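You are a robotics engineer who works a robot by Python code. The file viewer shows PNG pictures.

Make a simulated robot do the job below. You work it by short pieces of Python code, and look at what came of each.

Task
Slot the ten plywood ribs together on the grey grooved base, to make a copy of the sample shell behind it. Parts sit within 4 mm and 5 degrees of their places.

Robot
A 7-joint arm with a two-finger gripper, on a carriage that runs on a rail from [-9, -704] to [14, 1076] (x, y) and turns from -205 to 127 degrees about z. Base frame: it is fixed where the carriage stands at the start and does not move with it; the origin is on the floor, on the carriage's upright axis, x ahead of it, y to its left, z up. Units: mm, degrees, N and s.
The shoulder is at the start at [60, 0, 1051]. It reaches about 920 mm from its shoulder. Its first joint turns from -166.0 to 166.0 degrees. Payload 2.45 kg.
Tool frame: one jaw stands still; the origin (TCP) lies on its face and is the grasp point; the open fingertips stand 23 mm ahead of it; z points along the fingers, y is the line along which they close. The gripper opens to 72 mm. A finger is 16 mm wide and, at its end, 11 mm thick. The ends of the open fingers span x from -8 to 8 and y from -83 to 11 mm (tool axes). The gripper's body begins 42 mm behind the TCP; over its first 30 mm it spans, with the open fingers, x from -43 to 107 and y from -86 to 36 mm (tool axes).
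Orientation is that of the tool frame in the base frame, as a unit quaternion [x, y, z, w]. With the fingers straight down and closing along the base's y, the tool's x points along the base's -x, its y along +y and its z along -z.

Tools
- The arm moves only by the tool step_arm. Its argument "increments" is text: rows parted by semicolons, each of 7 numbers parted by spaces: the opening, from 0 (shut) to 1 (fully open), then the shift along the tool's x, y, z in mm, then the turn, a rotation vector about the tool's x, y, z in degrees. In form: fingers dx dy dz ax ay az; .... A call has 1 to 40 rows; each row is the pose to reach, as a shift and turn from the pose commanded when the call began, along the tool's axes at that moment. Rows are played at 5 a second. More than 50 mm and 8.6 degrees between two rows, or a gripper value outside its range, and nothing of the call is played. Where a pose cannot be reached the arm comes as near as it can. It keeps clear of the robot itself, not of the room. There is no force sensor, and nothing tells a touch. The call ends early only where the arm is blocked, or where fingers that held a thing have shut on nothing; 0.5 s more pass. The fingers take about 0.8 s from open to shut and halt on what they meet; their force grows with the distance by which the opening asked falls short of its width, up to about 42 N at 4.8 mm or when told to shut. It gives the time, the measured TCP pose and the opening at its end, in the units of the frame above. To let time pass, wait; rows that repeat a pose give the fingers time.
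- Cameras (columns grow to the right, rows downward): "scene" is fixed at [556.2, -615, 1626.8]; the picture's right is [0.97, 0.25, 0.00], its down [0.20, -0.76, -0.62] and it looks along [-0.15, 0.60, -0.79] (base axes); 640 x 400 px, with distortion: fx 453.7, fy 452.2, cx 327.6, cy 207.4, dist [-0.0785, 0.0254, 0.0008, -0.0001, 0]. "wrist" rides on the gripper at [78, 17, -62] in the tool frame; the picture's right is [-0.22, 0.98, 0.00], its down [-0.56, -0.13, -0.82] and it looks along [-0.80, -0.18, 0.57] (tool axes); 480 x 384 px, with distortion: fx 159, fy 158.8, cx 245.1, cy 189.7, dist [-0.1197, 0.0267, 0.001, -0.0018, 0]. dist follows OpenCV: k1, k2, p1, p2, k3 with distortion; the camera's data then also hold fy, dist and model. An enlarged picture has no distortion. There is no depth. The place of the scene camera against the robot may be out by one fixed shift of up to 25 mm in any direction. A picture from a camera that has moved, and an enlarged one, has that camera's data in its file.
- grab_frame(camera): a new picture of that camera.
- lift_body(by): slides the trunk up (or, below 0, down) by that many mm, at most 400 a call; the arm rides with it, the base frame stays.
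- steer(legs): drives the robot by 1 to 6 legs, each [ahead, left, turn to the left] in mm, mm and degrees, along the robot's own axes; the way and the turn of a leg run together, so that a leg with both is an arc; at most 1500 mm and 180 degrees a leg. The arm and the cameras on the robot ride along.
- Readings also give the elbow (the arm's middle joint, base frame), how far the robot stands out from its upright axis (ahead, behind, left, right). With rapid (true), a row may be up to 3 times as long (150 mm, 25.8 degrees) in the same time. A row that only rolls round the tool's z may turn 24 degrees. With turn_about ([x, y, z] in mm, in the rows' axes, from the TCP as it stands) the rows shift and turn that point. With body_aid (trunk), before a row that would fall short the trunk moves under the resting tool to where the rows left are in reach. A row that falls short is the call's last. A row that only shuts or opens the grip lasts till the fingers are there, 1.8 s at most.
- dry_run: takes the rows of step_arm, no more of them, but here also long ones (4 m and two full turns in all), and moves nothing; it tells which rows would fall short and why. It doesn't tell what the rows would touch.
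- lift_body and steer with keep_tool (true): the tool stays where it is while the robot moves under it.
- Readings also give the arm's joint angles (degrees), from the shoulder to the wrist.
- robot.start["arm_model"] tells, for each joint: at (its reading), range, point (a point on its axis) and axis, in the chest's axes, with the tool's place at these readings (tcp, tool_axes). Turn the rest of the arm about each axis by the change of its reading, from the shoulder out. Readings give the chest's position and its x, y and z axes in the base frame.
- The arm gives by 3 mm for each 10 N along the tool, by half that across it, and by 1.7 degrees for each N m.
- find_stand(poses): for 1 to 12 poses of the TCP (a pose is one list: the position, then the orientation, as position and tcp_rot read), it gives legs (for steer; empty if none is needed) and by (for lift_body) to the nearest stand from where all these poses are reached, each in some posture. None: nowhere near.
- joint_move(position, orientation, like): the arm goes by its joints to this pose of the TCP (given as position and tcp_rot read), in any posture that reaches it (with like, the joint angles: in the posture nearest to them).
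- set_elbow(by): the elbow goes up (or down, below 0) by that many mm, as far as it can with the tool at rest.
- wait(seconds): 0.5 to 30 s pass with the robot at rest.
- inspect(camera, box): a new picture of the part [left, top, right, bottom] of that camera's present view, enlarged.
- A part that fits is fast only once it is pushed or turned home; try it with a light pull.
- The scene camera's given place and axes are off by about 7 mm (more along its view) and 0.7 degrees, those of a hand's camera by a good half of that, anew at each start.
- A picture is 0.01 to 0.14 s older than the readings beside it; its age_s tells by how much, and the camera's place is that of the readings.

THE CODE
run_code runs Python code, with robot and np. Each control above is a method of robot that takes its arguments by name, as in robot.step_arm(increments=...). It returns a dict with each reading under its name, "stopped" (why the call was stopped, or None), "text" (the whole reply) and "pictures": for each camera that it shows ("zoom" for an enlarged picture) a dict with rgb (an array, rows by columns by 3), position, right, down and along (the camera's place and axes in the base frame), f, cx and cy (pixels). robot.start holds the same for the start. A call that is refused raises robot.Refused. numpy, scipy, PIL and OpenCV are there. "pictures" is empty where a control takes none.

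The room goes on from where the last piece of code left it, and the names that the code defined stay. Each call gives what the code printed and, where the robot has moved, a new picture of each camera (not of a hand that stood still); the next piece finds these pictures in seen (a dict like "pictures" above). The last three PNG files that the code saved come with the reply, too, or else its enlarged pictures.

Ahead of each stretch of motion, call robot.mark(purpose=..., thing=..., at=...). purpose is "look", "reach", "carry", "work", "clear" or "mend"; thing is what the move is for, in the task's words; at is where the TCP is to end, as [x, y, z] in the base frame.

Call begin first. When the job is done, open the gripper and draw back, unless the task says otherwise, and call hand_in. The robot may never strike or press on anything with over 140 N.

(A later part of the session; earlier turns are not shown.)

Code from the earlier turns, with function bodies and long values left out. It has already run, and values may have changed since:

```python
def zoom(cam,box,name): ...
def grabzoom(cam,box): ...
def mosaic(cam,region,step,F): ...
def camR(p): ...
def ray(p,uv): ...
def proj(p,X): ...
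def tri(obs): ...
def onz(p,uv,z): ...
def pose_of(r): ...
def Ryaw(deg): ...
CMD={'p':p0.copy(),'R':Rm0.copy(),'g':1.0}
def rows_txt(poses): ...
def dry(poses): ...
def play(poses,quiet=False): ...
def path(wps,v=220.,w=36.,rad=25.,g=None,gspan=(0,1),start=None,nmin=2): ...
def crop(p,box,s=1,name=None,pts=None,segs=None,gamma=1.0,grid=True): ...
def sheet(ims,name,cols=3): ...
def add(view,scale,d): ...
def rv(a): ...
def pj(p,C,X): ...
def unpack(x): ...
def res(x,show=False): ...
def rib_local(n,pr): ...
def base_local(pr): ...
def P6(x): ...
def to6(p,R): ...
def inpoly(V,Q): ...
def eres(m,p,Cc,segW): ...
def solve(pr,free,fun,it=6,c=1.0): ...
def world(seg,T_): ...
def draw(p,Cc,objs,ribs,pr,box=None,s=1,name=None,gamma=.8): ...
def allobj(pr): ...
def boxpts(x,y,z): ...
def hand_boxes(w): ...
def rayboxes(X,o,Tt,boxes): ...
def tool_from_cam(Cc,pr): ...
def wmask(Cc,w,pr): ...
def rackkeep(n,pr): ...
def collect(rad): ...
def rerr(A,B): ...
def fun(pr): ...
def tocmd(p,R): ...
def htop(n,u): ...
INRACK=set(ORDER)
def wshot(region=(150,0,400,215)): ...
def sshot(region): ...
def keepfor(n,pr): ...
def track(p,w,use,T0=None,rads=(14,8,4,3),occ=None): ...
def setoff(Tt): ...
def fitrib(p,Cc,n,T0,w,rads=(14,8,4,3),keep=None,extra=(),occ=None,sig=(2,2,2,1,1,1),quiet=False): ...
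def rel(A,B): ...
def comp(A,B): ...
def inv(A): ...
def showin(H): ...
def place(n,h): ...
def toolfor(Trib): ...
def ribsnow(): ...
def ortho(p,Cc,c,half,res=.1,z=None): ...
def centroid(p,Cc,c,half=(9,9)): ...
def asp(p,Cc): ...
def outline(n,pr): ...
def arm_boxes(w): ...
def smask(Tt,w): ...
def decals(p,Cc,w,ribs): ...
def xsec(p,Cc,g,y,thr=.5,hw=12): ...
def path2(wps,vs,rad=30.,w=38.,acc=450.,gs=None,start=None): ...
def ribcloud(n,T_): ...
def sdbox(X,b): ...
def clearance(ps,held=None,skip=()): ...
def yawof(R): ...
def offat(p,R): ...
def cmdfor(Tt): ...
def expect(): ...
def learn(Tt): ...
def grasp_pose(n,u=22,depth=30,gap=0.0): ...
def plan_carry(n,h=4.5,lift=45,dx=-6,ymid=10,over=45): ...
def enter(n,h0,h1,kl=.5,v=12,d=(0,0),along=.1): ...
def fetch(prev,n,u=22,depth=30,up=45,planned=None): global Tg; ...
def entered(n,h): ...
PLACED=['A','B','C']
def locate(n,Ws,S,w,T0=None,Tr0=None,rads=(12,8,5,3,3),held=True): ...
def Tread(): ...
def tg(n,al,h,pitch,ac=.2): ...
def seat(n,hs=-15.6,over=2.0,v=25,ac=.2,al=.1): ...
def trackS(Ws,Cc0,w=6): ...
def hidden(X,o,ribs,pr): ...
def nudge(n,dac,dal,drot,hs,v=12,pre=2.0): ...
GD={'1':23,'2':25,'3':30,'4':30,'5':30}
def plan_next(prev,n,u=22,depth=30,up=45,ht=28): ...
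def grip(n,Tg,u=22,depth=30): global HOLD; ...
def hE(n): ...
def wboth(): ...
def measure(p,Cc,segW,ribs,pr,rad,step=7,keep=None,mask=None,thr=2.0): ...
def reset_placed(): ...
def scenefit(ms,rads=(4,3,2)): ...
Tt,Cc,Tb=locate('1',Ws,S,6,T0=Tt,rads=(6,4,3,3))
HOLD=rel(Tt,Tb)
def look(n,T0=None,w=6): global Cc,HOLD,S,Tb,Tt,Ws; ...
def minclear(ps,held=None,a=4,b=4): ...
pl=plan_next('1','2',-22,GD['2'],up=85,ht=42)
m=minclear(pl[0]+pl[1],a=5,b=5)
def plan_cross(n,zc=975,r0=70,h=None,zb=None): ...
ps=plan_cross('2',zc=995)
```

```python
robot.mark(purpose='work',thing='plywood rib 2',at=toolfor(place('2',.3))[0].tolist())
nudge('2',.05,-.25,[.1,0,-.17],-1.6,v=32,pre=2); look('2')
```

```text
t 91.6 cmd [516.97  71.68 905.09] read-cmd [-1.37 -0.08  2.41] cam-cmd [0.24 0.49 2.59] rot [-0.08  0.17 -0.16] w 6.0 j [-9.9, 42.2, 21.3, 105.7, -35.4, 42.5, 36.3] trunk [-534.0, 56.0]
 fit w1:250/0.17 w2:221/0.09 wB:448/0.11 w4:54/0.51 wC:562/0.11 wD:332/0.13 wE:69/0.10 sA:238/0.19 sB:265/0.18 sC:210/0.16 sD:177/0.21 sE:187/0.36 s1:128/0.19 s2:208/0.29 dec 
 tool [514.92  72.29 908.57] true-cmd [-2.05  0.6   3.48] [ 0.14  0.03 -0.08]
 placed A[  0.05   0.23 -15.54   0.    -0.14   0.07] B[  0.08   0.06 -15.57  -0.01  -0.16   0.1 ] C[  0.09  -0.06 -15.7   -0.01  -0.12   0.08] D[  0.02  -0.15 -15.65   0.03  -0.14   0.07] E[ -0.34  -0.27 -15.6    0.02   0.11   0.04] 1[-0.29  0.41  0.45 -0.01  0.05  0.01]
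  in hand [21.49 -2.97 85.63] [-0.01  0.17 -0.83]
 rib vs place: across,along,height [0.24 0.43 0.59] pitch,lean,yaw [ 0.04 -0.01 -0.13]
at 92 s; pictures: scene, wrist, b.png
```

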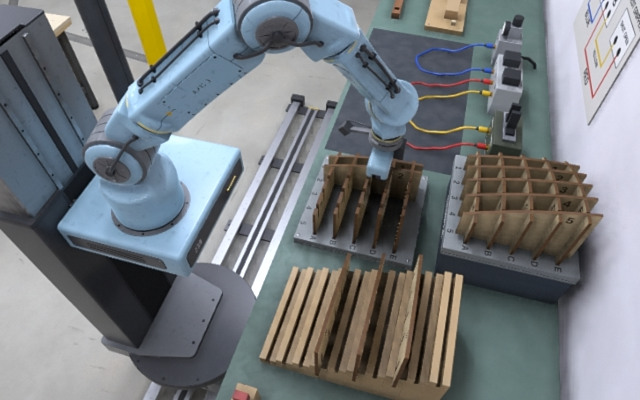

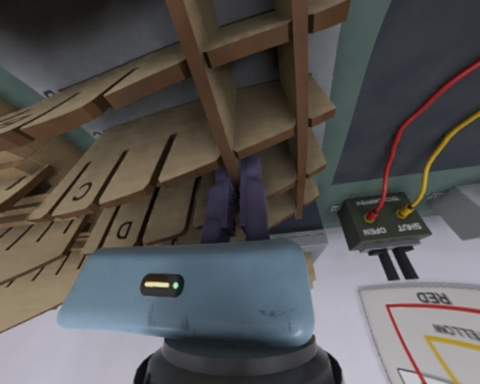

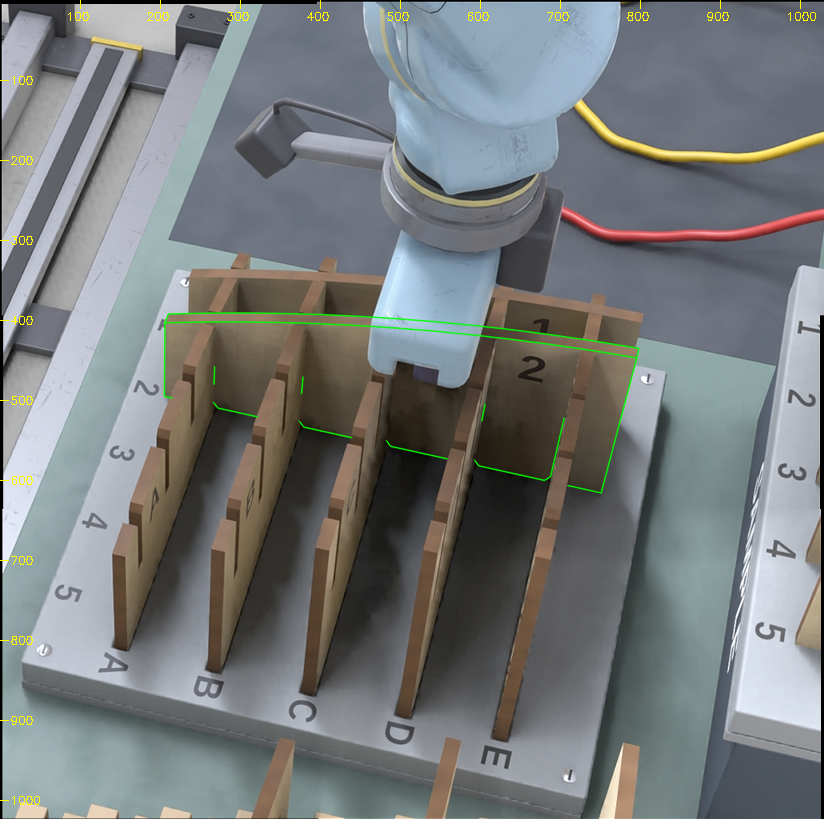

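```python
PLACED.append('2')
pl=plan_next('2','3',-22,GD['3'],up=68,ht=34); m=minclear(pl[0]+pl[1],a=5,b=5); print(m)
if m>=14:
    fetch('2','3',-22,GD['3'],planned=pl)
    ps=plan_cross('3',zc=1015,r0=80,zb=985); print(len(ps)); clearance(ps,'3'); dry(ps)
else: clearance(pl[0]+pl[1])
```

```text
32
clear -2:2/0 -2:2/0 0:2/0 0:2/0 16:D/1 34:D/1 40:D/1 37:D/0 33:D/0 32:D/0 33:D/0 47:D/0 49:4/0 43:4/0 41:3/1 35:3/0 18:3/0 1:3/0 1:3/0 1:3/0 1:3/0
t 92.5 cmd [516.99  72.68 908.08] read-cmd [-1.39 -0.38  1.12] cam-cmd [-1.28 -1.21  1.69] rot [-0.08  0.17 -0.16] w 18.0 j [-9.9, 42.1, 21.3, 105.8, -35.3, 42.5, 36.2] trunk [-534.0, 56.0]
t 96.8 cmd [ 501.76 -295.67  940.95] read-cmd [-1.66 -0.63  0.75] cam-cmd [-1.26 -1.49  0.63] rot [0.36 0.05 0.13] w 18.0 j [20.5, 33.5, 1.5, 112.3, -11.6, 40.1, 62.0] trunk [-534.0, 56.0]
track n 424 med 0.24 in 0.96 tool [ 501.24 -295.54  941.35] true-cmd [-0.53  0.13  0.39] [0.22 0.21 0.24]
err [0.67 0.71 0.21] [0.18 0.32 0.32]
t 98.0 cmd [ 501.29 -295.67  940.95] read-cmd [-1.29 -0.63  0.95] cam-cmd [-2.02 -1.03  0.29] rot [ 0.28  0.26 -0.  ] w 5.9 j [20.4, 33.5, 1.3, 112.2, -11.5, 40.2, 62.3] trunk [-534.0, 56.0]
track n 414 med 0.43 in 0.81 tool [ 500.72 -295.79  941.9 ] true-cmd [-0.58 -0.12  0.95] [0.44 0.05 0.13]
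rib 3 n [303] med 0.17 in 0.97 [ 498.   -274.2   848.      0.02    0.14   -0.38] sd [0.04 0.05 0.1  0.05 0.03 0.02]
  in hand [20.88 -3.04 94.05] [ 0.1  -0.38 -0.63]
  moved [ 0.01  0.03  0.59  0.02  0.1  -0.03]
20
clear -1:rack/rib 8:rack/rib 26:rack/rib 46:4/0 55:4/rib 46:4/rib 38:4/rib 32:4/rib 31:4/rib 35:4/rib 43:4/rib 54:4/rib 43:E/rib 37:E/rib 38:E/rib 36:E/rib 22:E/rib 10:E/rib 6:E/rib 4:E/rib
every row is in reach
at 98 s; pictures: scene, wrist, a.png
```

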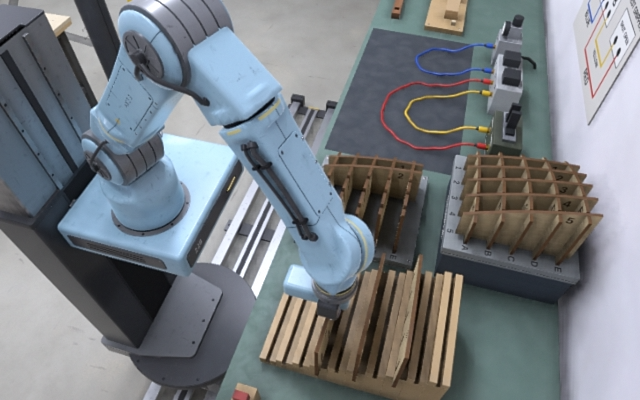

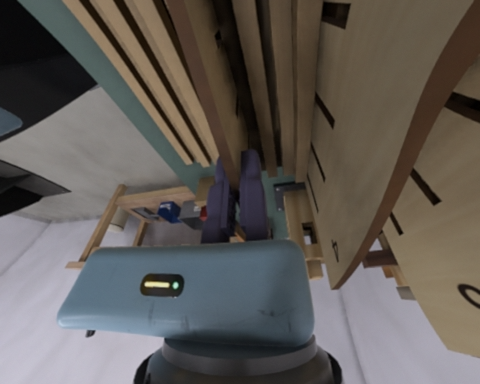

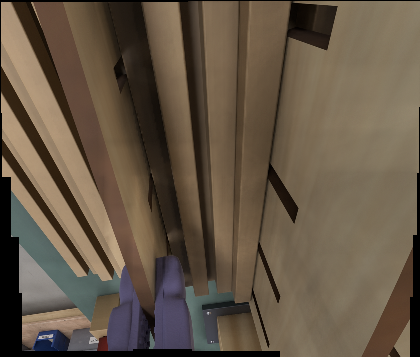

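```python
SREG=(285,90,465,275)
robot.mark(purpose='carry',thing='plywood rib 3',at=toolfor(place('3',.3))[0].tolist())
play(ps); INRACK.discard('3'); expect(); look('3'); learn(Tt)
```

```text
t 102.6 cmd [ 516.57   28.03 1032.16] read-cmd [-0.27  0.37 -0.46] cam-cmd [-1.72 -0.87 -0.95] rot [-0.15 -0.08 -0.27] w 5.9 j [-2.2, 28.8, 24.7, 103.8, -31.0, 59.6, 18.9] trunk [-534.0, 56.0]
 fit w1:174/0.16 wA:26/0.08 w2:191/0.16 w3:349/0.12 wB:253/0.12 w4:197/0.20 wC:263/0.10 w5:225/0.13 wD:243/0.14 wE:188/0.13 sA:206/0.18 sB:221/0.14 sC:238/0.17 sD:168/0.21 sE:182/0.29 s1:33/0.21 s2:128/0.28 s3:536/0.30 dec 
 tool [ 515.17   28.45 1031.85] true-cmd [-1.4   0.42 -0.3 ] [ 0.01  0.03 -0.25]
 placed A[  0.11   0.27 -15.51  -0.01   0.01   0.07] B[  0.03   0.22 -15.59  -0.     0.04   0.1 ] C[ -0.03   0.03 -15.71  -0.01   0.03   0.1 ] D[ -0.04  -0.07 -15.71   0.     0.03   0.09] E[ -0.29  -0.16 -15.65   0.02   0.09   0.04] 1[-0.06  0.3   0.4  -0.01 -0.1   0.  ] 2[ 0.24  0.33  0.46  0.01 -0.01 -0.15]
  in hand [21.05 -2.98 94.34] [-0.04 -0.13 -0.8 ]
 rib vs place: across,along,height [  0.26   0.23 115.34] pitch,lean,yaw [ 0.22  0.03 -0.1 ]
at 103 s; pictures: scene, wrist, b.png
```

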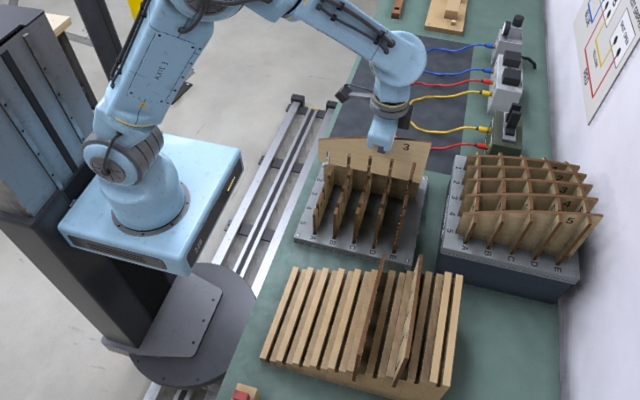

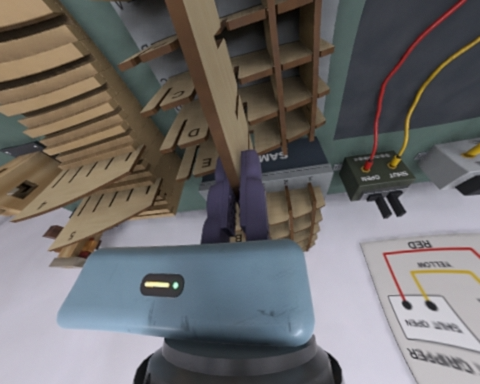

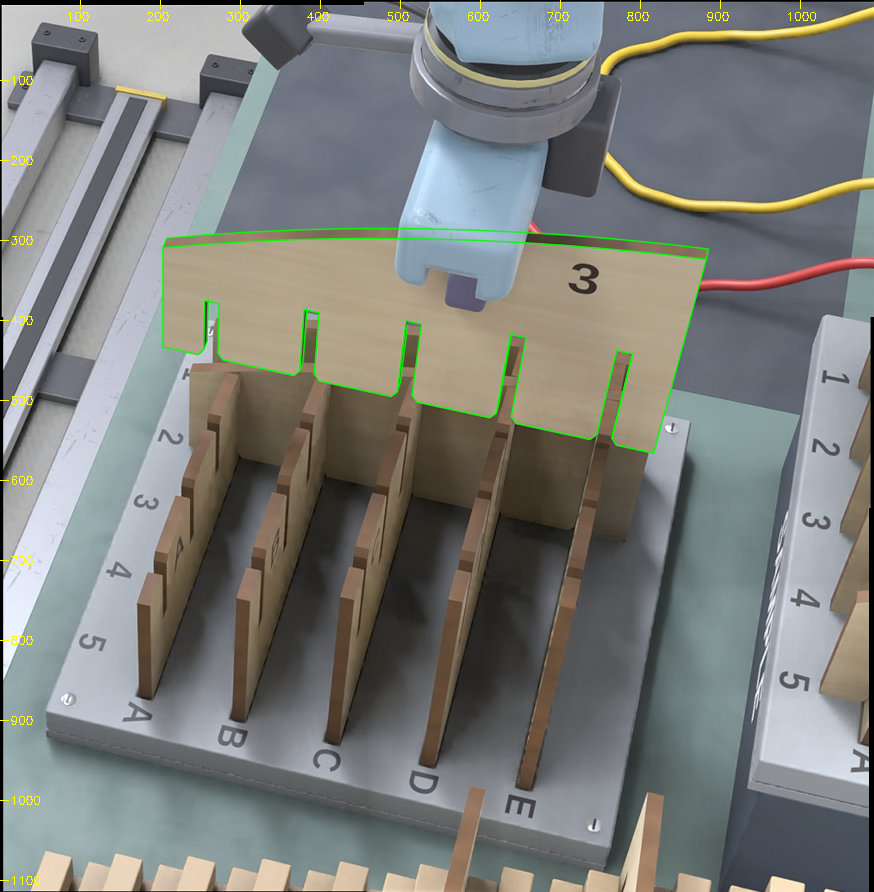

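```python
nudge('3',-.2,-.4,[-.15,0,-.1],hE('3')/2+5,v=55); look('3'); learn(Tt)
```

```text
t 104.4 cmd [516.73  27.79 977.95] read-cmd [-0.73  0.31  0.15] cam-cmd [ 0.06  0.04 -0.25] rot [-0.15  0.07 -0.17] w 5.9 j [-3.8, 33.5, 22.5, 106.8, -31.2, 50.7, 23.9] trunk [-534.0, 56.0]
 fit w1:118/0.12 wA:20/0.09 w2:220/0.16 w3:310/0.12 wB:373/0.13 w4:172/0.22 wC:348/0.11 w5:161/0.17 wD:291/0.14 wE:176/0.15 sA:195/0.18 sB:209/0.19 sC:222/0.21 sD:156/0.22 sE:157/0.34 s1:25/0.15 s2:16/0.45 s3:419/0.38 dec 
 tool [515.92  28.04 978.58] true-cmd [-0.81  0.25  0.62] [ 0.01  0.21 -0.2 ]
 placed A[  0.1    0.27 -15.49  -0.01   0.01   0.08] B[  0.     0.2  -15.58   0.     0.06   0.11] C[ -0.01  -0.02 -15.72  -0.02   0.04   0.1 ] D[ -0.04  -0.22 -15.72   0.     0.03   0.08] E[ -0.24  -0.29 -15.67   0.02   0.1    0.  ] 1[-0.1   0.35  0.36 -0.01 -0.08  0.  ] 2[ 0.2   0.34  0.42 -0.   -0.02 -0.13]
  in hand [21.   -3.02 94.28] [-0.   -0.17 -0.8 ]
 rib vs place: across,along,height [-0.17 -0.5  62.14] pitch,lean,yaw [ 0.2   0.07 -0.15]
at 104 s; pictures: scene, wrist, b.png
```

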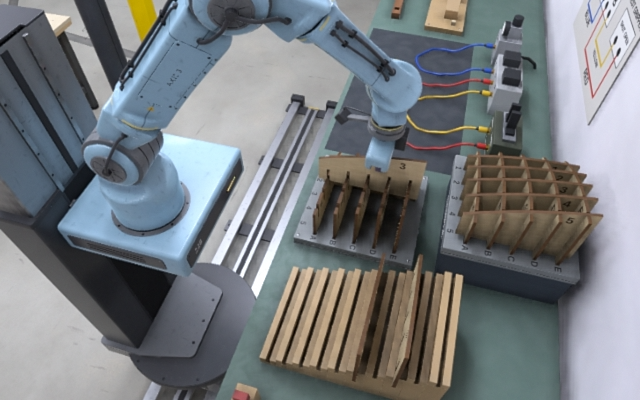

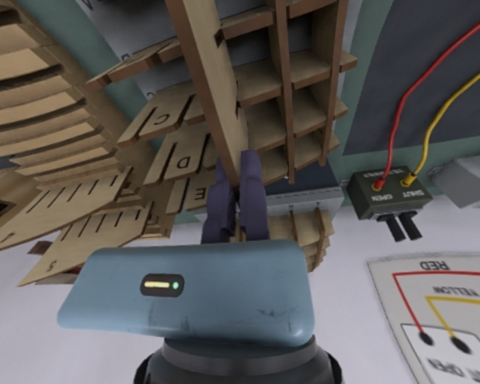

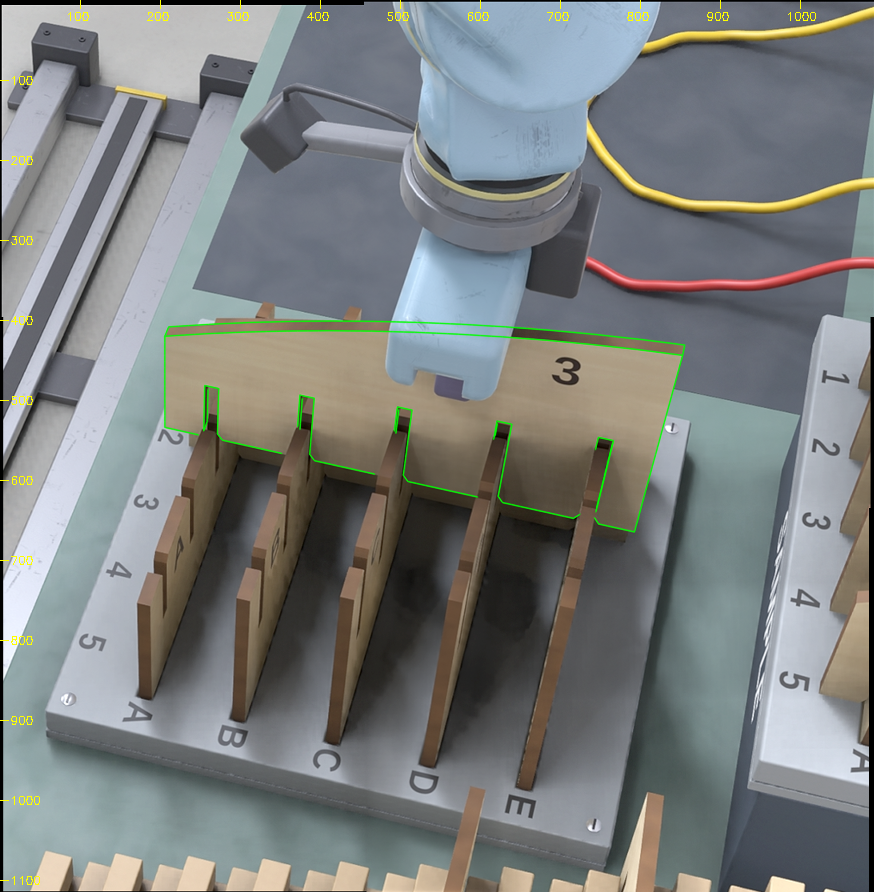

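```python
robot.mark(purpose='work',thing='plywood rib 3',at=toolfor(place('3',.3))[0].tolist())
nudge('3',.1,.38,[-.05,0,-.05],-1.8,v=34,pre=2); look('3')
```

```text
t 106.7 cmd [516.27  27.88 914.04] read-cmd [-0.17 -1.48  2.36] cam-cmd [ 0.06 -0.72  2.64] rot [-0.04  0.01 -0.12] w 5.9 j [-5.2, 39.5, 20.5, 109.2, -33.3, 41.3, 30.7] trunk [-534.0, 56.0]
 fit w2:265/0.23 w3:231/0.07 wB:490/0.15 w4:96/0.30 wC:496/0.11 wD:299/0.17 wE:62/0.13 sA:213/0.15 sB:211/0.20 sC:152/0.16 sD:148/0.20 sE:174/0.19 s1:65/0.21 s2:133/0.25 s3:233/0.24 dec 
 tool [514.65  27.6  917.4 ] true-cmd [-1.61 -0.27  3.36] [ 0.07  0.09 -0.11]
 placed A[  0.03   0.06 -15.55  -0.    -0.38  -0.01] B[  0.01  -0.12 -15.57  -0.01  -0.36   0.02] C[  0.09  -0.19 -15.69  -0.01  -0.56   0.03] D[  0.01  -0.24 -15.7    0.03  -0.46  -0.01] E[ -0.08  -0.36 -15.62   0.02  -0.38  -0.01] 1[ 0.01  0.28  0.38 -0.01 -0.25 -0.01] 2[ 0.21  0.47  0.45  0.01 -0.08 -0.09]
  in hand [21.02 -3.   94.23] [-0.   -0.16 -0.79]
 rib vs place: across,along,height [-0.51  0.49  0.95] pitch,lean,yaw [ 0.04  0.01 -0.12]
at 107 s; pictures: scene, wrist, b.png
```

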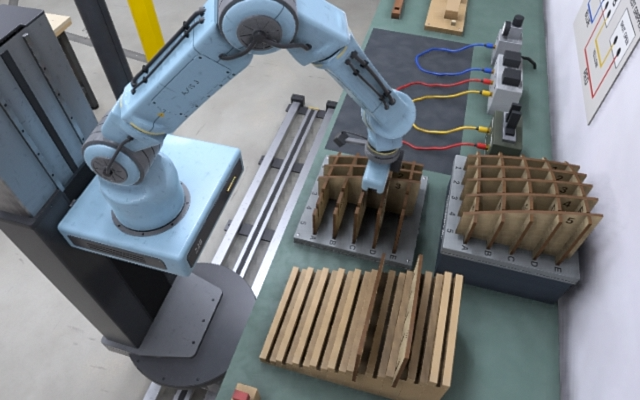

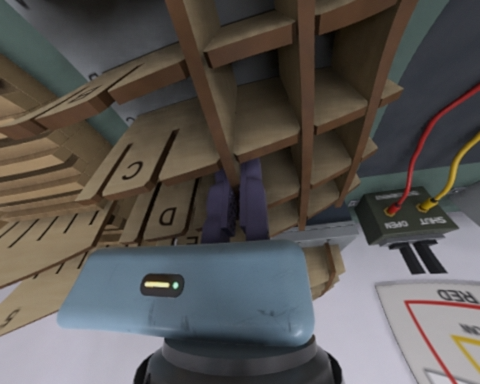

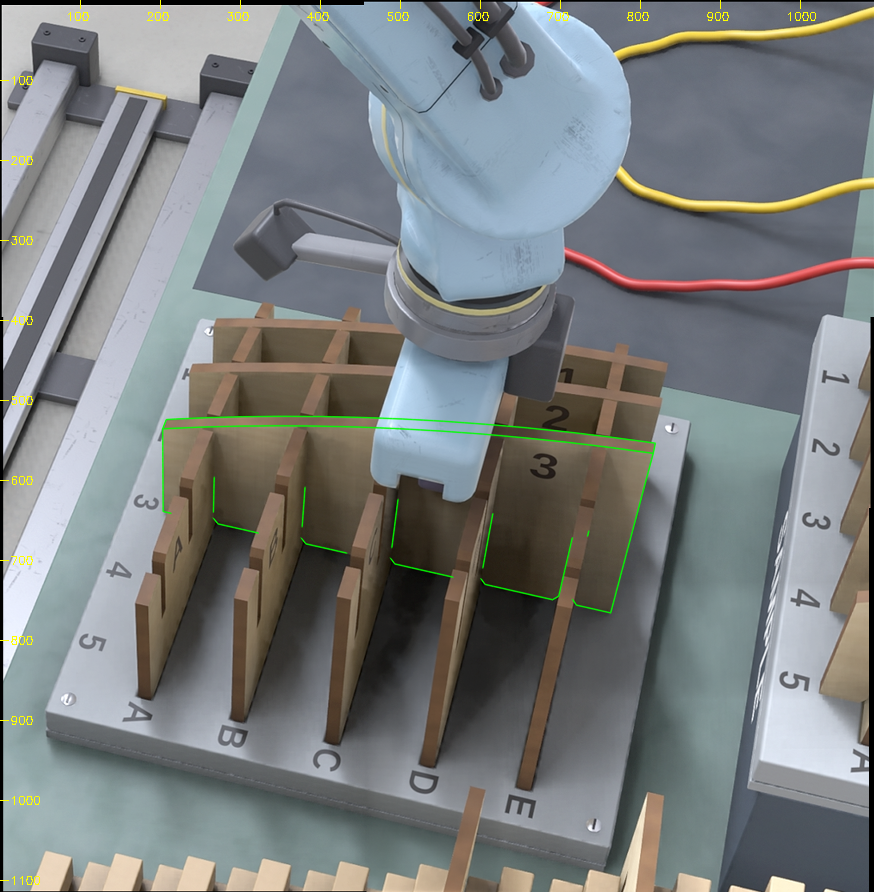

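```python
PLACED.append('3')
pl=plan_next('3','4',-22,GD['4'],up=58,ht=30); m=minclear(pl[0]+pl[1],a=5,b=5); print(m)
if m>=14:
    fetch('3','4',-22,GD['4'],planned=pl)
    ps=plan_cross('4',zc=1045,r0=85,zb=1000); print(len(ps)); clearance(ps,'4'); dry(ps)
else: clearance(pl[0]+pl[1])
```

```text
28
clear -1:3/0 0:3/0 1:3/0 1:3/0 13:D/1 28:D/1 34:D/1 35:D/1 38:D/0 40:E/0 49:D/0 52:4/0 45:4/0 38:4/0 33:4/0 28:4/0 16:4/0 1:4/0 1:4/0 1:4/0 1:4/0
t 107.6 cmd [516.29  28.88 917.04] read-cmd [-0.19 -2.18 -0.44] cam-cmd [ 0.04 -1.32 -0.16] rot [-0.04  0.01 -0.12] w 17.9 j [-5.3, 39.4, 20.5, 109.2, -33.3, 41.4, 30.7] trunk [-534.0, 56.0]
t 111.8 cmd [ 565.92 -296.67  975.84] read-cmd [-0.42  0.27 -0.14] cam-cmd [-0.66 -0.54 -2.38] rot [-0.07 -0.08 -0.15] w 17.9 j [16.5, 36.4, -0.7, 98.0, -13.7, 53.0, 59.8] trunk [-534.0, 56.0]
track n 479 med 0.16 in 0.96 tool [ 565.81 -295.41  975.58] true-cmd [-0.11  1.26 -0.25] [-0.12 -0.24 -0.15]
err [ 1.22  1.25 -0.35] [-0.21 -0.16 -0.12]
t 112.9 cmd [ 564.91 -296.66  975.84] read-cmd [-0.41  0.66 -0.04] cam-cmd [-1.92 -0.27  0.44] rot [-0.23 -0.15 -0.22] w 6.0 j [17.8, 36.2, 1.1, 98.1, -15.3, 53.2, 60.9] trunk [-534.0, 56.0]
track n 460 med 0.29 in 0.91 tool [ 564.69 -295.55  976.45] true-cmd [-0.22  1.11  0.61] [ 0.03 -0.17 -0.01]
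rib 4 n [313] med 0.15 in 0.97 [ 562.01 -274.66  873.6     0.03    0.09   -0.37] sd [0.04 0.05 0.11 0.05 0.03 0.02]
  in hand [ 20.96  -3.06 102.82] [ 0.11  0.09 -0.55]
  moved [-0.01 -0.02  0.46  0.02  0.08 -0.02]
20
clear 0:rack/rib 9:rack/rib 27:rack/rib 47:5/0 56:5/rib 51:5/rib 45:5/rib 40:5/rib 37:5/rib 37:5/rib 39:5/rib 45:5/rib 53:5/rib 55:E/rib 49:E/rib 40:E/rib 24:E/rib 11:E/rib 7:E/rib 4:E/rib
every row is in reach
at 113 s; pictures: scene, wrist, a.png
```

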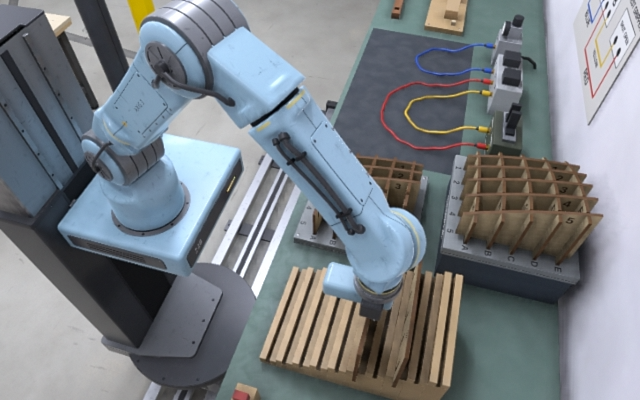

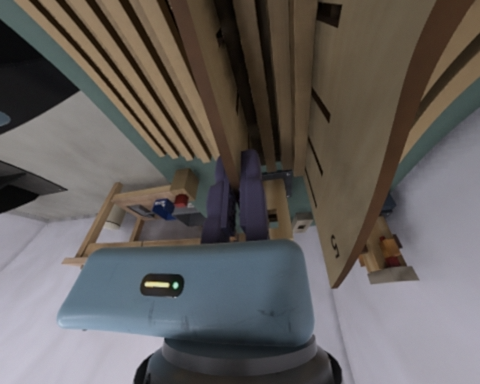

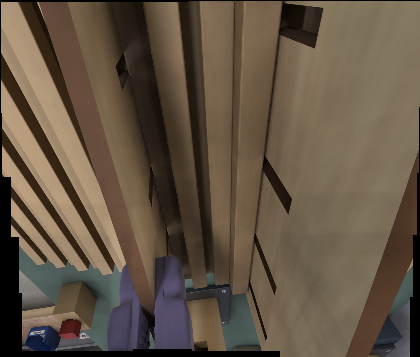

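```python
HOLD=comp((np.zeros(3),rv([-.1,0,-.15])),HOLD)
ps=plan_cross('4',zc=1030,r0=80,zb=995); m=minclear(ps,'4',3,4); print(m); assert m>=20
robot.mark(purpose='carry',thing='plywood rib 4',at=toolfor(place('4',.3))[0].tolist())
play(ps); INRACK.discard('4'); expect()
def wboth(): return [wshot((90,0,380,240))]
look('4'); learn(Tt)
```

```text
30
t 117.3 cmd [ 515.34  -16.19 1053.81] read-cmd [-0.44  0.59 -0.51] cam-cmd [ 0.36  1.05 -0.75] rot [ 0.08 -0.06 -0.23] w 6.0 j [3.0, 25.0, 24.2, 105.6, -29.2, 60.8, 11.8] trunk [-534.0, 56.0]
 fit w1:159/0.10 w2:177/0.15 w3:180/0.26 wB:152/0.10 w4:353/0.12 wC:229/0.09 w5:214/0.16 wD:193/0.11 wE:149/0.12 sA:154/0.16 sB:183/0.15 sC:195/0.15 sD:140/0.19 sE:160/0.47 s2:25/0.24 s3:154/0.22 s4:581/0.25 dec 
 tool [ 513.65  -15.25 1054.25] true-cmd [-1.69  0.94  0.44] [ 0.14 -0.01 -0.14]
 placed A[  0.03  -0.01 -15.55   0.     0.06   0.01] B[  0.    -0.21 -15.61   0.01   0.04  -0.01] C[  0.04  -0.38 -15.7   -0.     0.     0.02] D[ -0.03  -0.44 -15.67   0.02   0.01   0.01] E[ -0.21  -0.56 -15.62   0.03   0.07   0.  ] 1[-0.09  0.32  0.39  0.   -0.13 -0.01] 2[ 0.23  0.25  0.42 -0.   -0.29 -0.09] 3[-0.66  0.25  0.44  0.01 -0.02 -0.14]
  in hand [ 21.13  -2.96 103.04] [ 0.05  0.29 -0.37]
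 rib vs place: across,along,height [  0.73   0.68 128.84] pitch,lean,yaw [ 0.11 -0.02 -0.35]
at 117 s; pictures: scene, wrist, b.png
```

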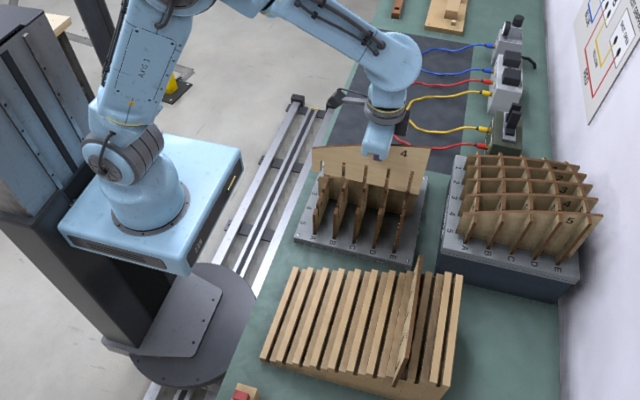

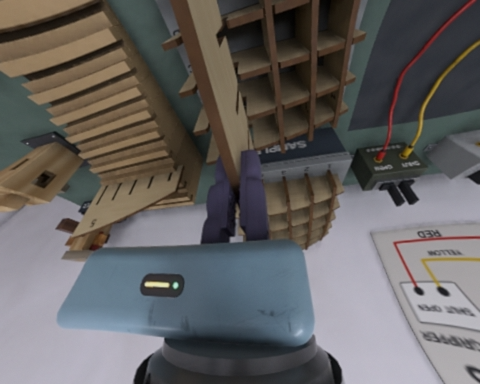

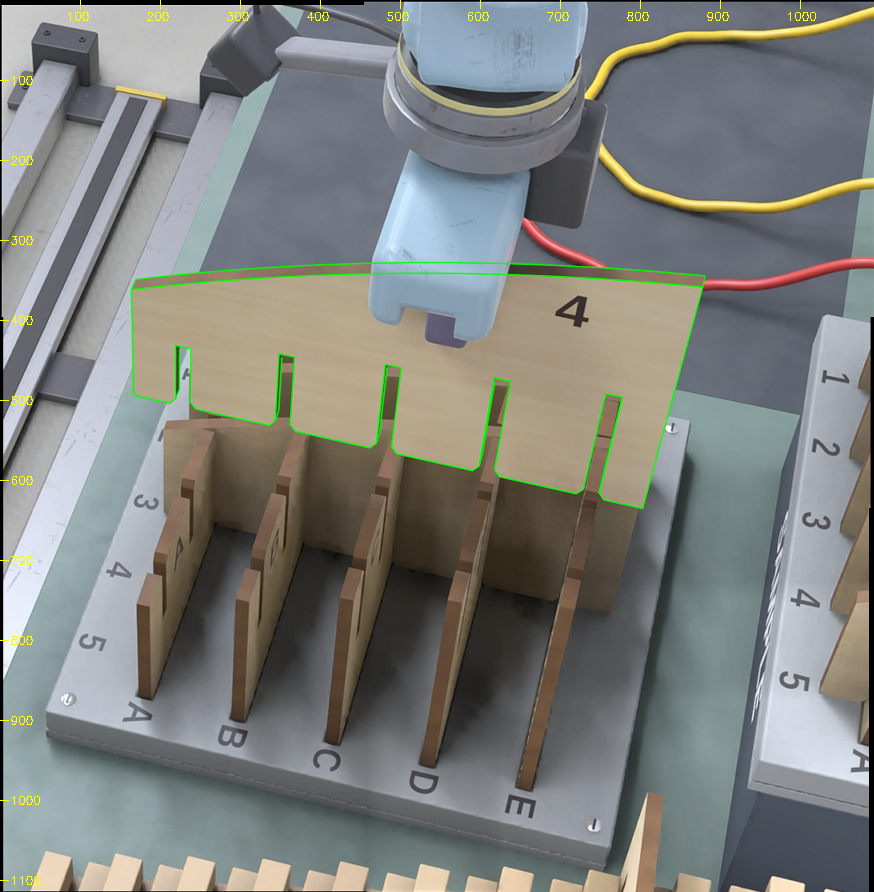

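```python
nudge('4',-.8,-.5,[-.12,0,.05],hE('4')/2+5,v=58); look('4'); learn(Tt)
```

```text
t 119.0 cmd [515.62 -16.97 992.13] read-cmd [-0.62  0.57 -0.13] cam-cmd [-0.77 -0.5   0.39] rot [ 0.08  0.06 -0.28] w 6.0 j [1.3, 30.2, 21.9, 109.6, -29.2, 50.1, 17.6] trunk [-534.0, 56.0]
 fit w1:136/0.18 w2:207/0.14 w3:220/0.18 wB:252/0.13 w4:310/0.13 wC:313/0.08 w5:164/0.19 wD:282/0.14 wE:154/0.12 sA:172/0.17 sB:182/0.18 sC:163/0.18 sD:135/0.22 sE:146/0.38 s1:115/0.22 s2:63/0.22 s3:24/0.22 s4:441/0.24 dec 
 tool [514.54 -16.39 993.56] true-cmd [-1.08  0.58  1.44] [ 0.14  0.12 -0.19]
 placed A[  0.04  -0.02 -15.55  -0.     0.06   0.  ] B[ -0.03  -0.25 -15.61   0.01   0.07  -0.01] C[  0.03  -0.44 -15.67  -0.01   0.03   0.02] D[ -0.07  -0.51 -15.69   0.     0.05   0.  ] E[ -0.33  -0.63 -15.64   0.01   0.11   0.03] 1[-0.04  0.26  0.3  -0.01 -0.13 -0.04] 2[ 0.18  0.26  0.48  0.01 -0.29 -0.11] 3[-0.73  0.23  0.41  0.    0.01 -0.15]
  in hand [ 21.09  -2.97 102.96] [ 0.07  0.23 -0.35]
 rib vs place: across,along,height [-0.41 -0.23 68.24] pitch,lean,yaw [ 0.06  0.01 -0.36]
at 119 s; pictures: scene, wrist, b.png
```

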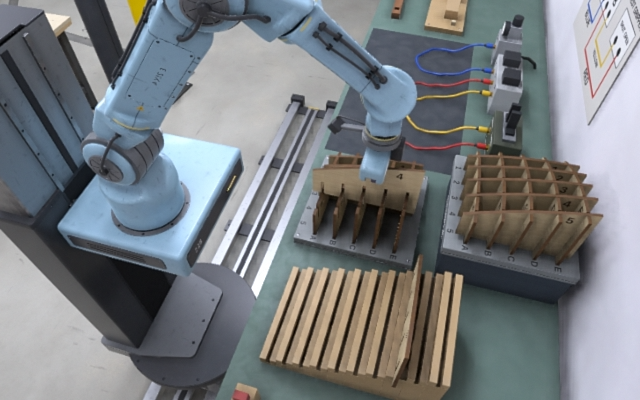

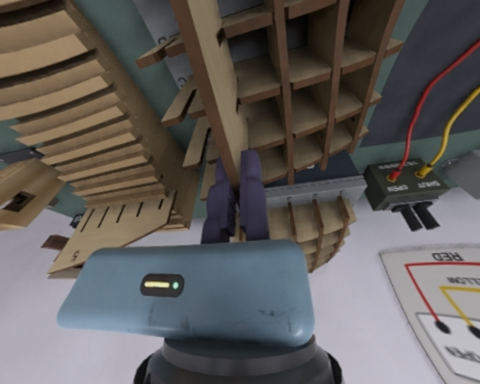

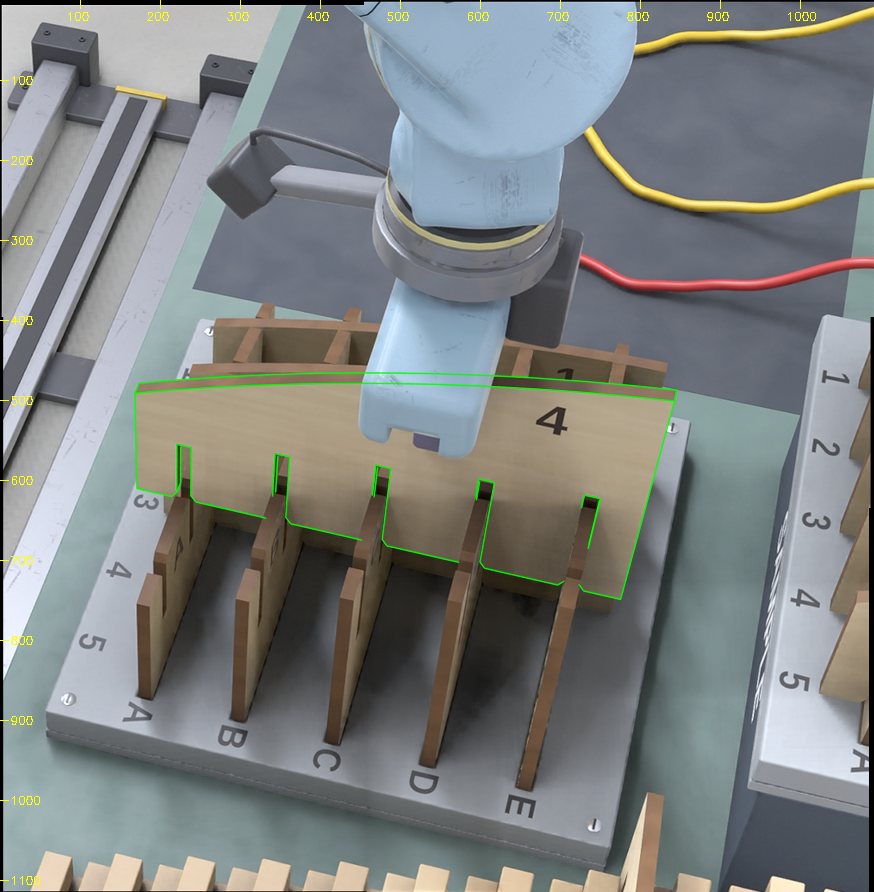

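```python
robot.mark(purpose='work',thing='plywood rib 4',at=toolfor(place('4',.3))[0].tolist())
nudge('4',.3,.05,[0,0,.12],-1.8,v=36,pre=2); look('4')
```

```text
t 121.5 cmd [515.57 -16.63 922.08] read-cmd [-1.27 -1.07  2.62] cam-cmd [-0.88 -1.78  3.83] rot [-0.04 -0.06 -0.06] w 6.0 j [-1.4, 36.9, 18.4, 112.2, -30.1, 39.2, 23.6] trunk [-534.0, 56.0]
 fit w1:16/0.58 w2:143/0.17 w3:261/0.22 wB:470/0.14 w4:219/0.23 wC:409/0.11 w5:29/0.35 wD:276/0.22 wE:109/0.11 sA:161/0.15 sB:166/0.18 sC:92/0.16 sD:115/0.22 sE:178/0.54 s1:46/0.19 s2:57/0.23 s3:128/0.24 s4:263/0.18 dec 
 tool [514.72 -16.78 926.04] true-cmd [-0.84 -0.15  3.95] [0.17 0.13 0.12]
 placed A[  0.06  -0.41 -15.58   0.01   0.16   0.02] B[  0.02  -0.54 -15.63   0.02   0.16   0.03] C[  0.04  -0.59 -15.75  -0.01   0.1    0.03] D[  0.06  -0.52 -15.75   0.01   0.1   -0.02] E[ -0.18  -0.61 -15.6    0.02   0.15   0.04] 1[-0.1   0.26  0.44 -0.02 -0.3   0.03] 2[ 0.12  0.19  0.45 -0.02 -0.51 -0.04] 3[-0.63  0.19  0.43  0.01 -0.03 -0.15]
  in hand [ 21.    -2.96 103.27] [ 0.03  0.19 -0.3 ]
 rib vs place: across,along,height [-0.89 -0.51  0.4 ] pitch,lean,yaw [ 0.04 -0.07  0.01]
at 121 s; pictures: scene, wrist, b.png
```

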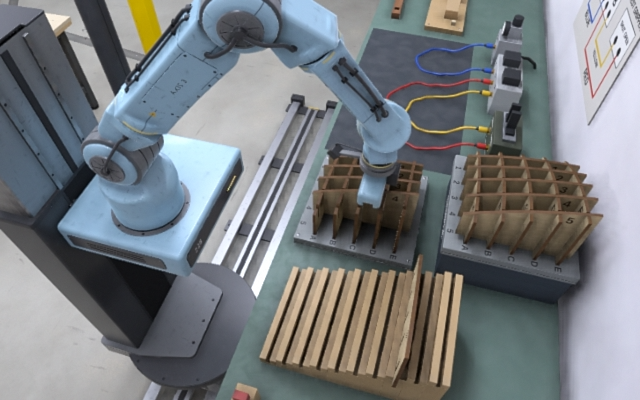

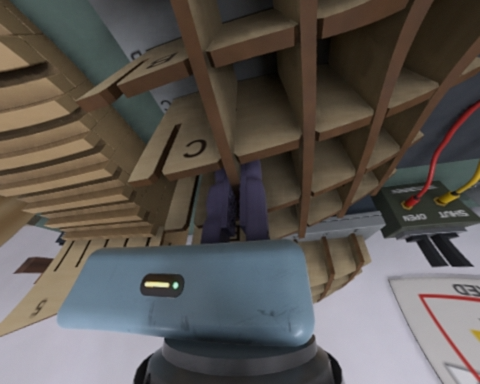

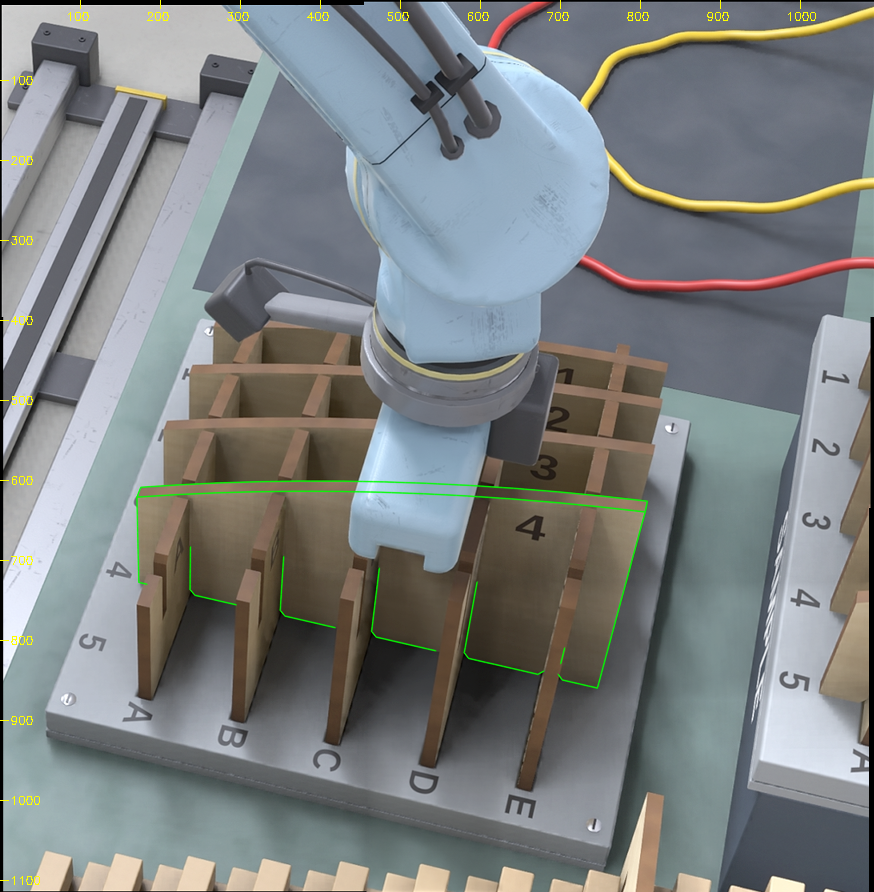

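```python
PLACED.append('4')
pl=plan_next('4','5',-22,GD['5'],up=52,ht=30); m=minclear(pl[0]+pl[1],a=5,b=5); print(m)
if m>=14:
    fetch('4','5',-22,GD['5'],planned=pl)
    ps=plan_cross('5',zc=990,r0=55,zb=995); print(len(ps)); clearance(ps,'5'); dry(ps)
else: clearance(pl[0]+pl[1])
```

```text
25
clear -1:4/0 0:4/0 1:4/0 2:4/0 13:D/1 29:D/1 37:D/1 39:E/0 40:E/0 51:E/0 57:5/0 47:5/0 39:5/0 33:5/0 29:5/0 25:5/0 15:5/0 1:5/0 1:5/0 1:5/0 0:5/0
t 122.4 cmd [515.58 -15.63 925.08] read-cmd [-1.28 -0.57  0.12] cam-cmd [-2.39 -0.08  0.73] rot [-0.04 -0.06 -0.06] w 17.9 j [-1.6, 36.6, 18.4, 112.3, -30.1, 39.3, 23.8] trunk [-534.0, 56.0]
t 126.6 cmd [ 629.89 -297.78 1006.32] read-cmd [-0.29 -1.12  1.78] cam-cmd [-0.67 -1.44  2.07] rot [0.11 0.19 0.  ] w 17.9 j [14.0, 41.8, -2.5, 80.2, -16.9, 68.5, 55.2] trunk [-534.0, 56.0]
track n 237 med 0.12 in 0.99 tool [ 630.29 -297.28 1007.83] true-cmd [0.4  0.5  1.51] [0.13 0.1  0.05]
err [ 1.8  -0.19  1.54] [0.02 0.23 0.1 ]
t 127.7 cmd [ 628.29 -297.77 1006.32] read-cmd [-1.39 -1.83  0.18] cam-cmd [-1.24 -2.73  0.14] rot [ 0.11 -0.04 -0.1 ] w 5.8 j [14.2, 41.5, -2.4, 81.0, -16.5, 67.5, 55.4] trunk [-534.0, 56.0]
track n 224 med 0.10 in 0.98 tool [ 628.62 -298.18 1007.06] true-cmd [ 0.33 -0.41  0.74] [ 0.11 -0.    0.06]
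rib 5 n [315] med 0.10 in 0.97 [ 625.91 -275.07  899.17   -0.01    0.06   -0.33] sd [0.04 0.05 0.11 0.05 0.03 0.02]
  in hand [ 23.05  -3.03 107.89] [ 0.02 -0.02 -0.64]
  moved [-0.01 -0.    0.04 -0.01  0.01 -0.  ]
18
clear 0:rack/rib 7:rack/rib 25:rack/rib 48:rack/rib 54:E/rib 52:E/rib 52:D/rib 55:D/rib 61:D/rib 63:D/rib 61:D/rib 55:E/rib 42:E/rib 34:E/rib 22:E/rib 10:E/rib 7:E/rib 4:E/rib
every row is in reach
at 128 s; pictures: scene, wrist, a.png
```

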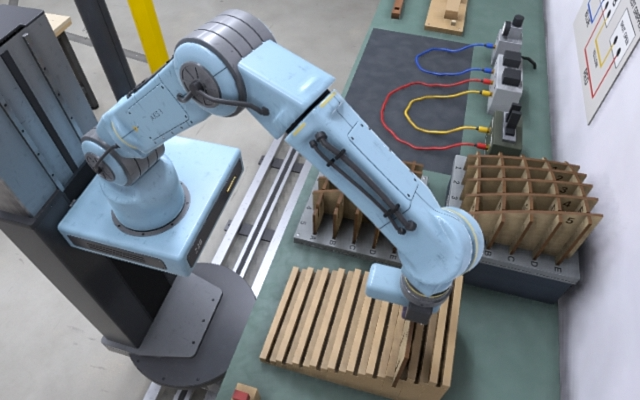

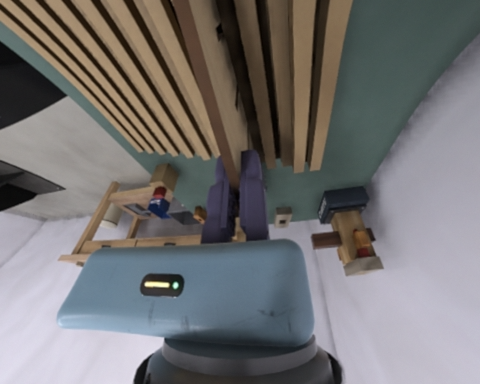

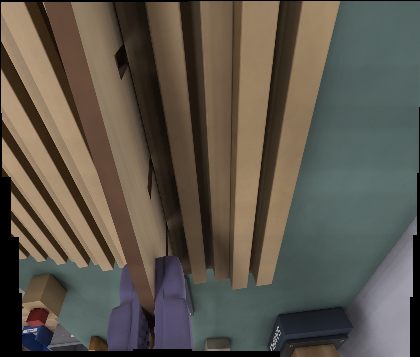

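```python
robot.mark(purpose='carry',thing='plywood rib 5',at=toolfor(place('5',.3))[0].tolist())
play(ps); INRACK.discard('5'); expect()
def wboth(): return [wshot((130,0,420,240))]
look('5'); learn(Tt)
```

```text
t 131.6 cmd [ 517.3   -60.41 1066.2 ] read-cmd [-0.6   0.11 -0.1 ] cam-cmd [-1.4  -0.79 -0.31] rot [ 0.19 -0.19 -0.22] w 5.8 j [6.0, 22.5, 20.6, 106.1, -26.4, 61.8, 3.3] trunk [-534.0, 56.0]
 fit w1:153/0.10 w2:162/0.14 w3:173/0.21 wB:98/0.10 w4:167/0.28 wC:242/0.09 w5:351/0.12 wD:199/0.09 wE:176/0.10 sA:124/0.18 sB:127/0.17 sC:139/0.18 sD:120/0.13 sE:123/0.37 s1:44/0.28 s4:132/0.33 s5:617/0.25 dec 
 tool [ 516.35  -59.96 1066.8 ] true-cmd [-0.94  0.45  0.61] [ 0.21 -0.2  -0.18]
 placed A[  0.1   -0.39 -15.58   0.01   0.06   0.04] B[  0.12  -0.62 -15.54   0.     0.04   0.05] C[  0.09  -0.66 -15.65  -0.02   0.04   0.05] D[  0.05  -0.63 -15.63   0.     0.03   0.02] E[ -0.09  -0.64 -15.62   0.01   0.08   0.04] 1[-0.16  0.2   0.33 -0.01 -0.11  0.  ] 2[-0.02  0.2   0.41 -0.   -0.3   0.  ] 3[-0.6   0.08  0.41  0.   -0.05 -0.14] 4[-0.84 -0.47  0.27 -0.   -0.04  0.  ]
  in hand [ 22.97  -3.1  108.  ] [ 0.03 -0.13 -0.67]
 rib vs place: across,along,height [  0.04  -0.58 136.4 ] pitch,lean,yaw [-0.37 -0.1   0.02]
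at 132 s; pictures: scene, wrist, b.png
```

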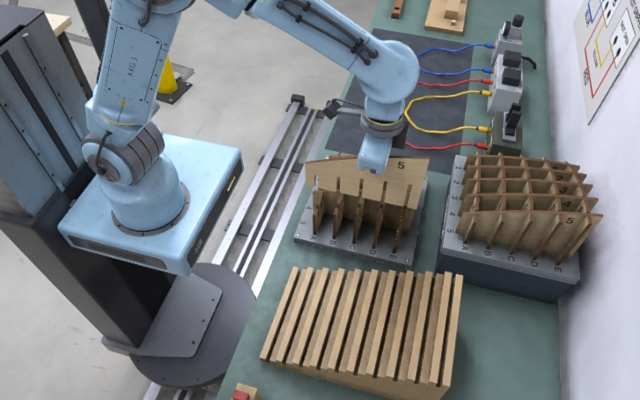

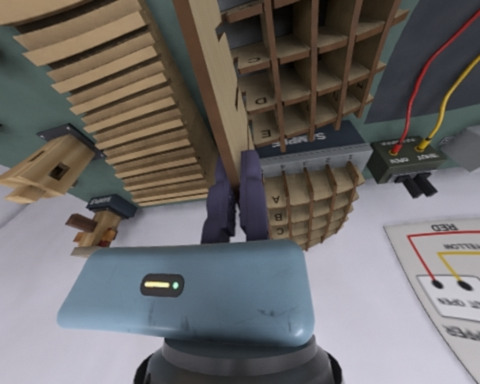

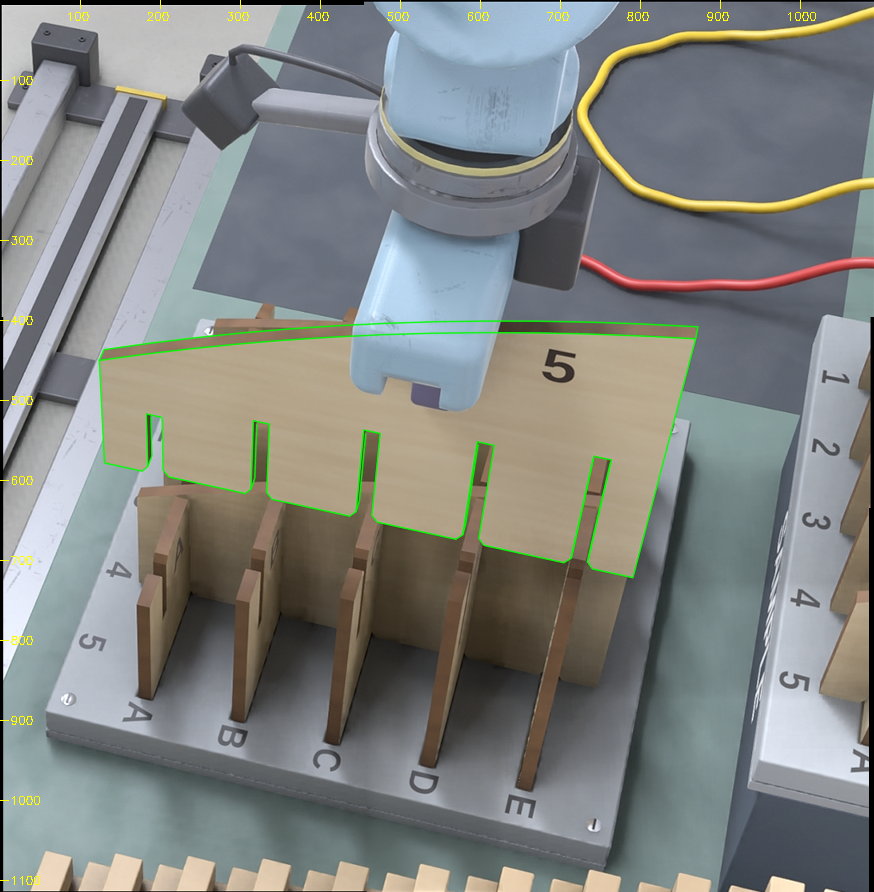

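```python
nudge('5',-.3,0,[.08,0,-.15],hE('5')/2+5,v=60); look('5'); learn(Tt)
```

```text
t 133.6 cmd [ 517.45  -60.77 1000.55] read-cmd [-0.25 -0.23  0.55] cam-cmd [-0.59  1.57 -0.07] rot [-0.04 -0.38 -0.18] w 5.8 j [5.4, 28.3, 20.2, 110.7, -27.2, 50.2, 10.6] trunk [-534.0, 56.0]
 fit w1:101/0.17 w2:204/0.16 w3:208/0.18 wB:126/0.13 w4:221/0.14 wC:234/0.08 w5:295/0.09 wD:215/0.15 wE:168/0.11 sA:139/0.20 sB:127/0.14 sC:97/0.17 sD:100/0.25 sE:134/0.44 s1:51/0.21 s2:102/0.24 s3:123/0.17 s4:17/0.50 s5:471/0.23 dec 
 tool [ 516.56  -59.85 1000.94] true-cmd [-0.89  0.92  0.39] [ 0.06 -0.26 -0.09]
 placed A[  0.11  -0.38 -15.58   0.01   0.07   0.03] B[  0.09  -0.52 -15.56  -0.     0.07   0.05] C[  0.06  -0.57 -15.64  -0.02   0.05   0.06] D[  0.03  -0.56 -15.65   0.     0.04   0.04] E[ -0.16  -0.57 -15.63  -0.     0.13   0.02] 1[ 0.02  0.22  0.37 -0.   -0.25 -0.02] 2[ 0.15  0.17  0.4  -0.02 -0.38 -0.01] 3[-0.49  0.06  0.39  0.   -0.01 -0.15] 4[-0.89 -0.41  0.39  0.    0.06 -0.01]
  in hand [ 22.95  -3.17 107.97] [ 0.07 -0.18 -0.69]
 rib vs place: across,along,height [-0.19 -0.76 70.58] pitch,lean,yaw [-0.4   0.09 -0.02]
at 134 s; pictures: scene, wrist, b.png
```

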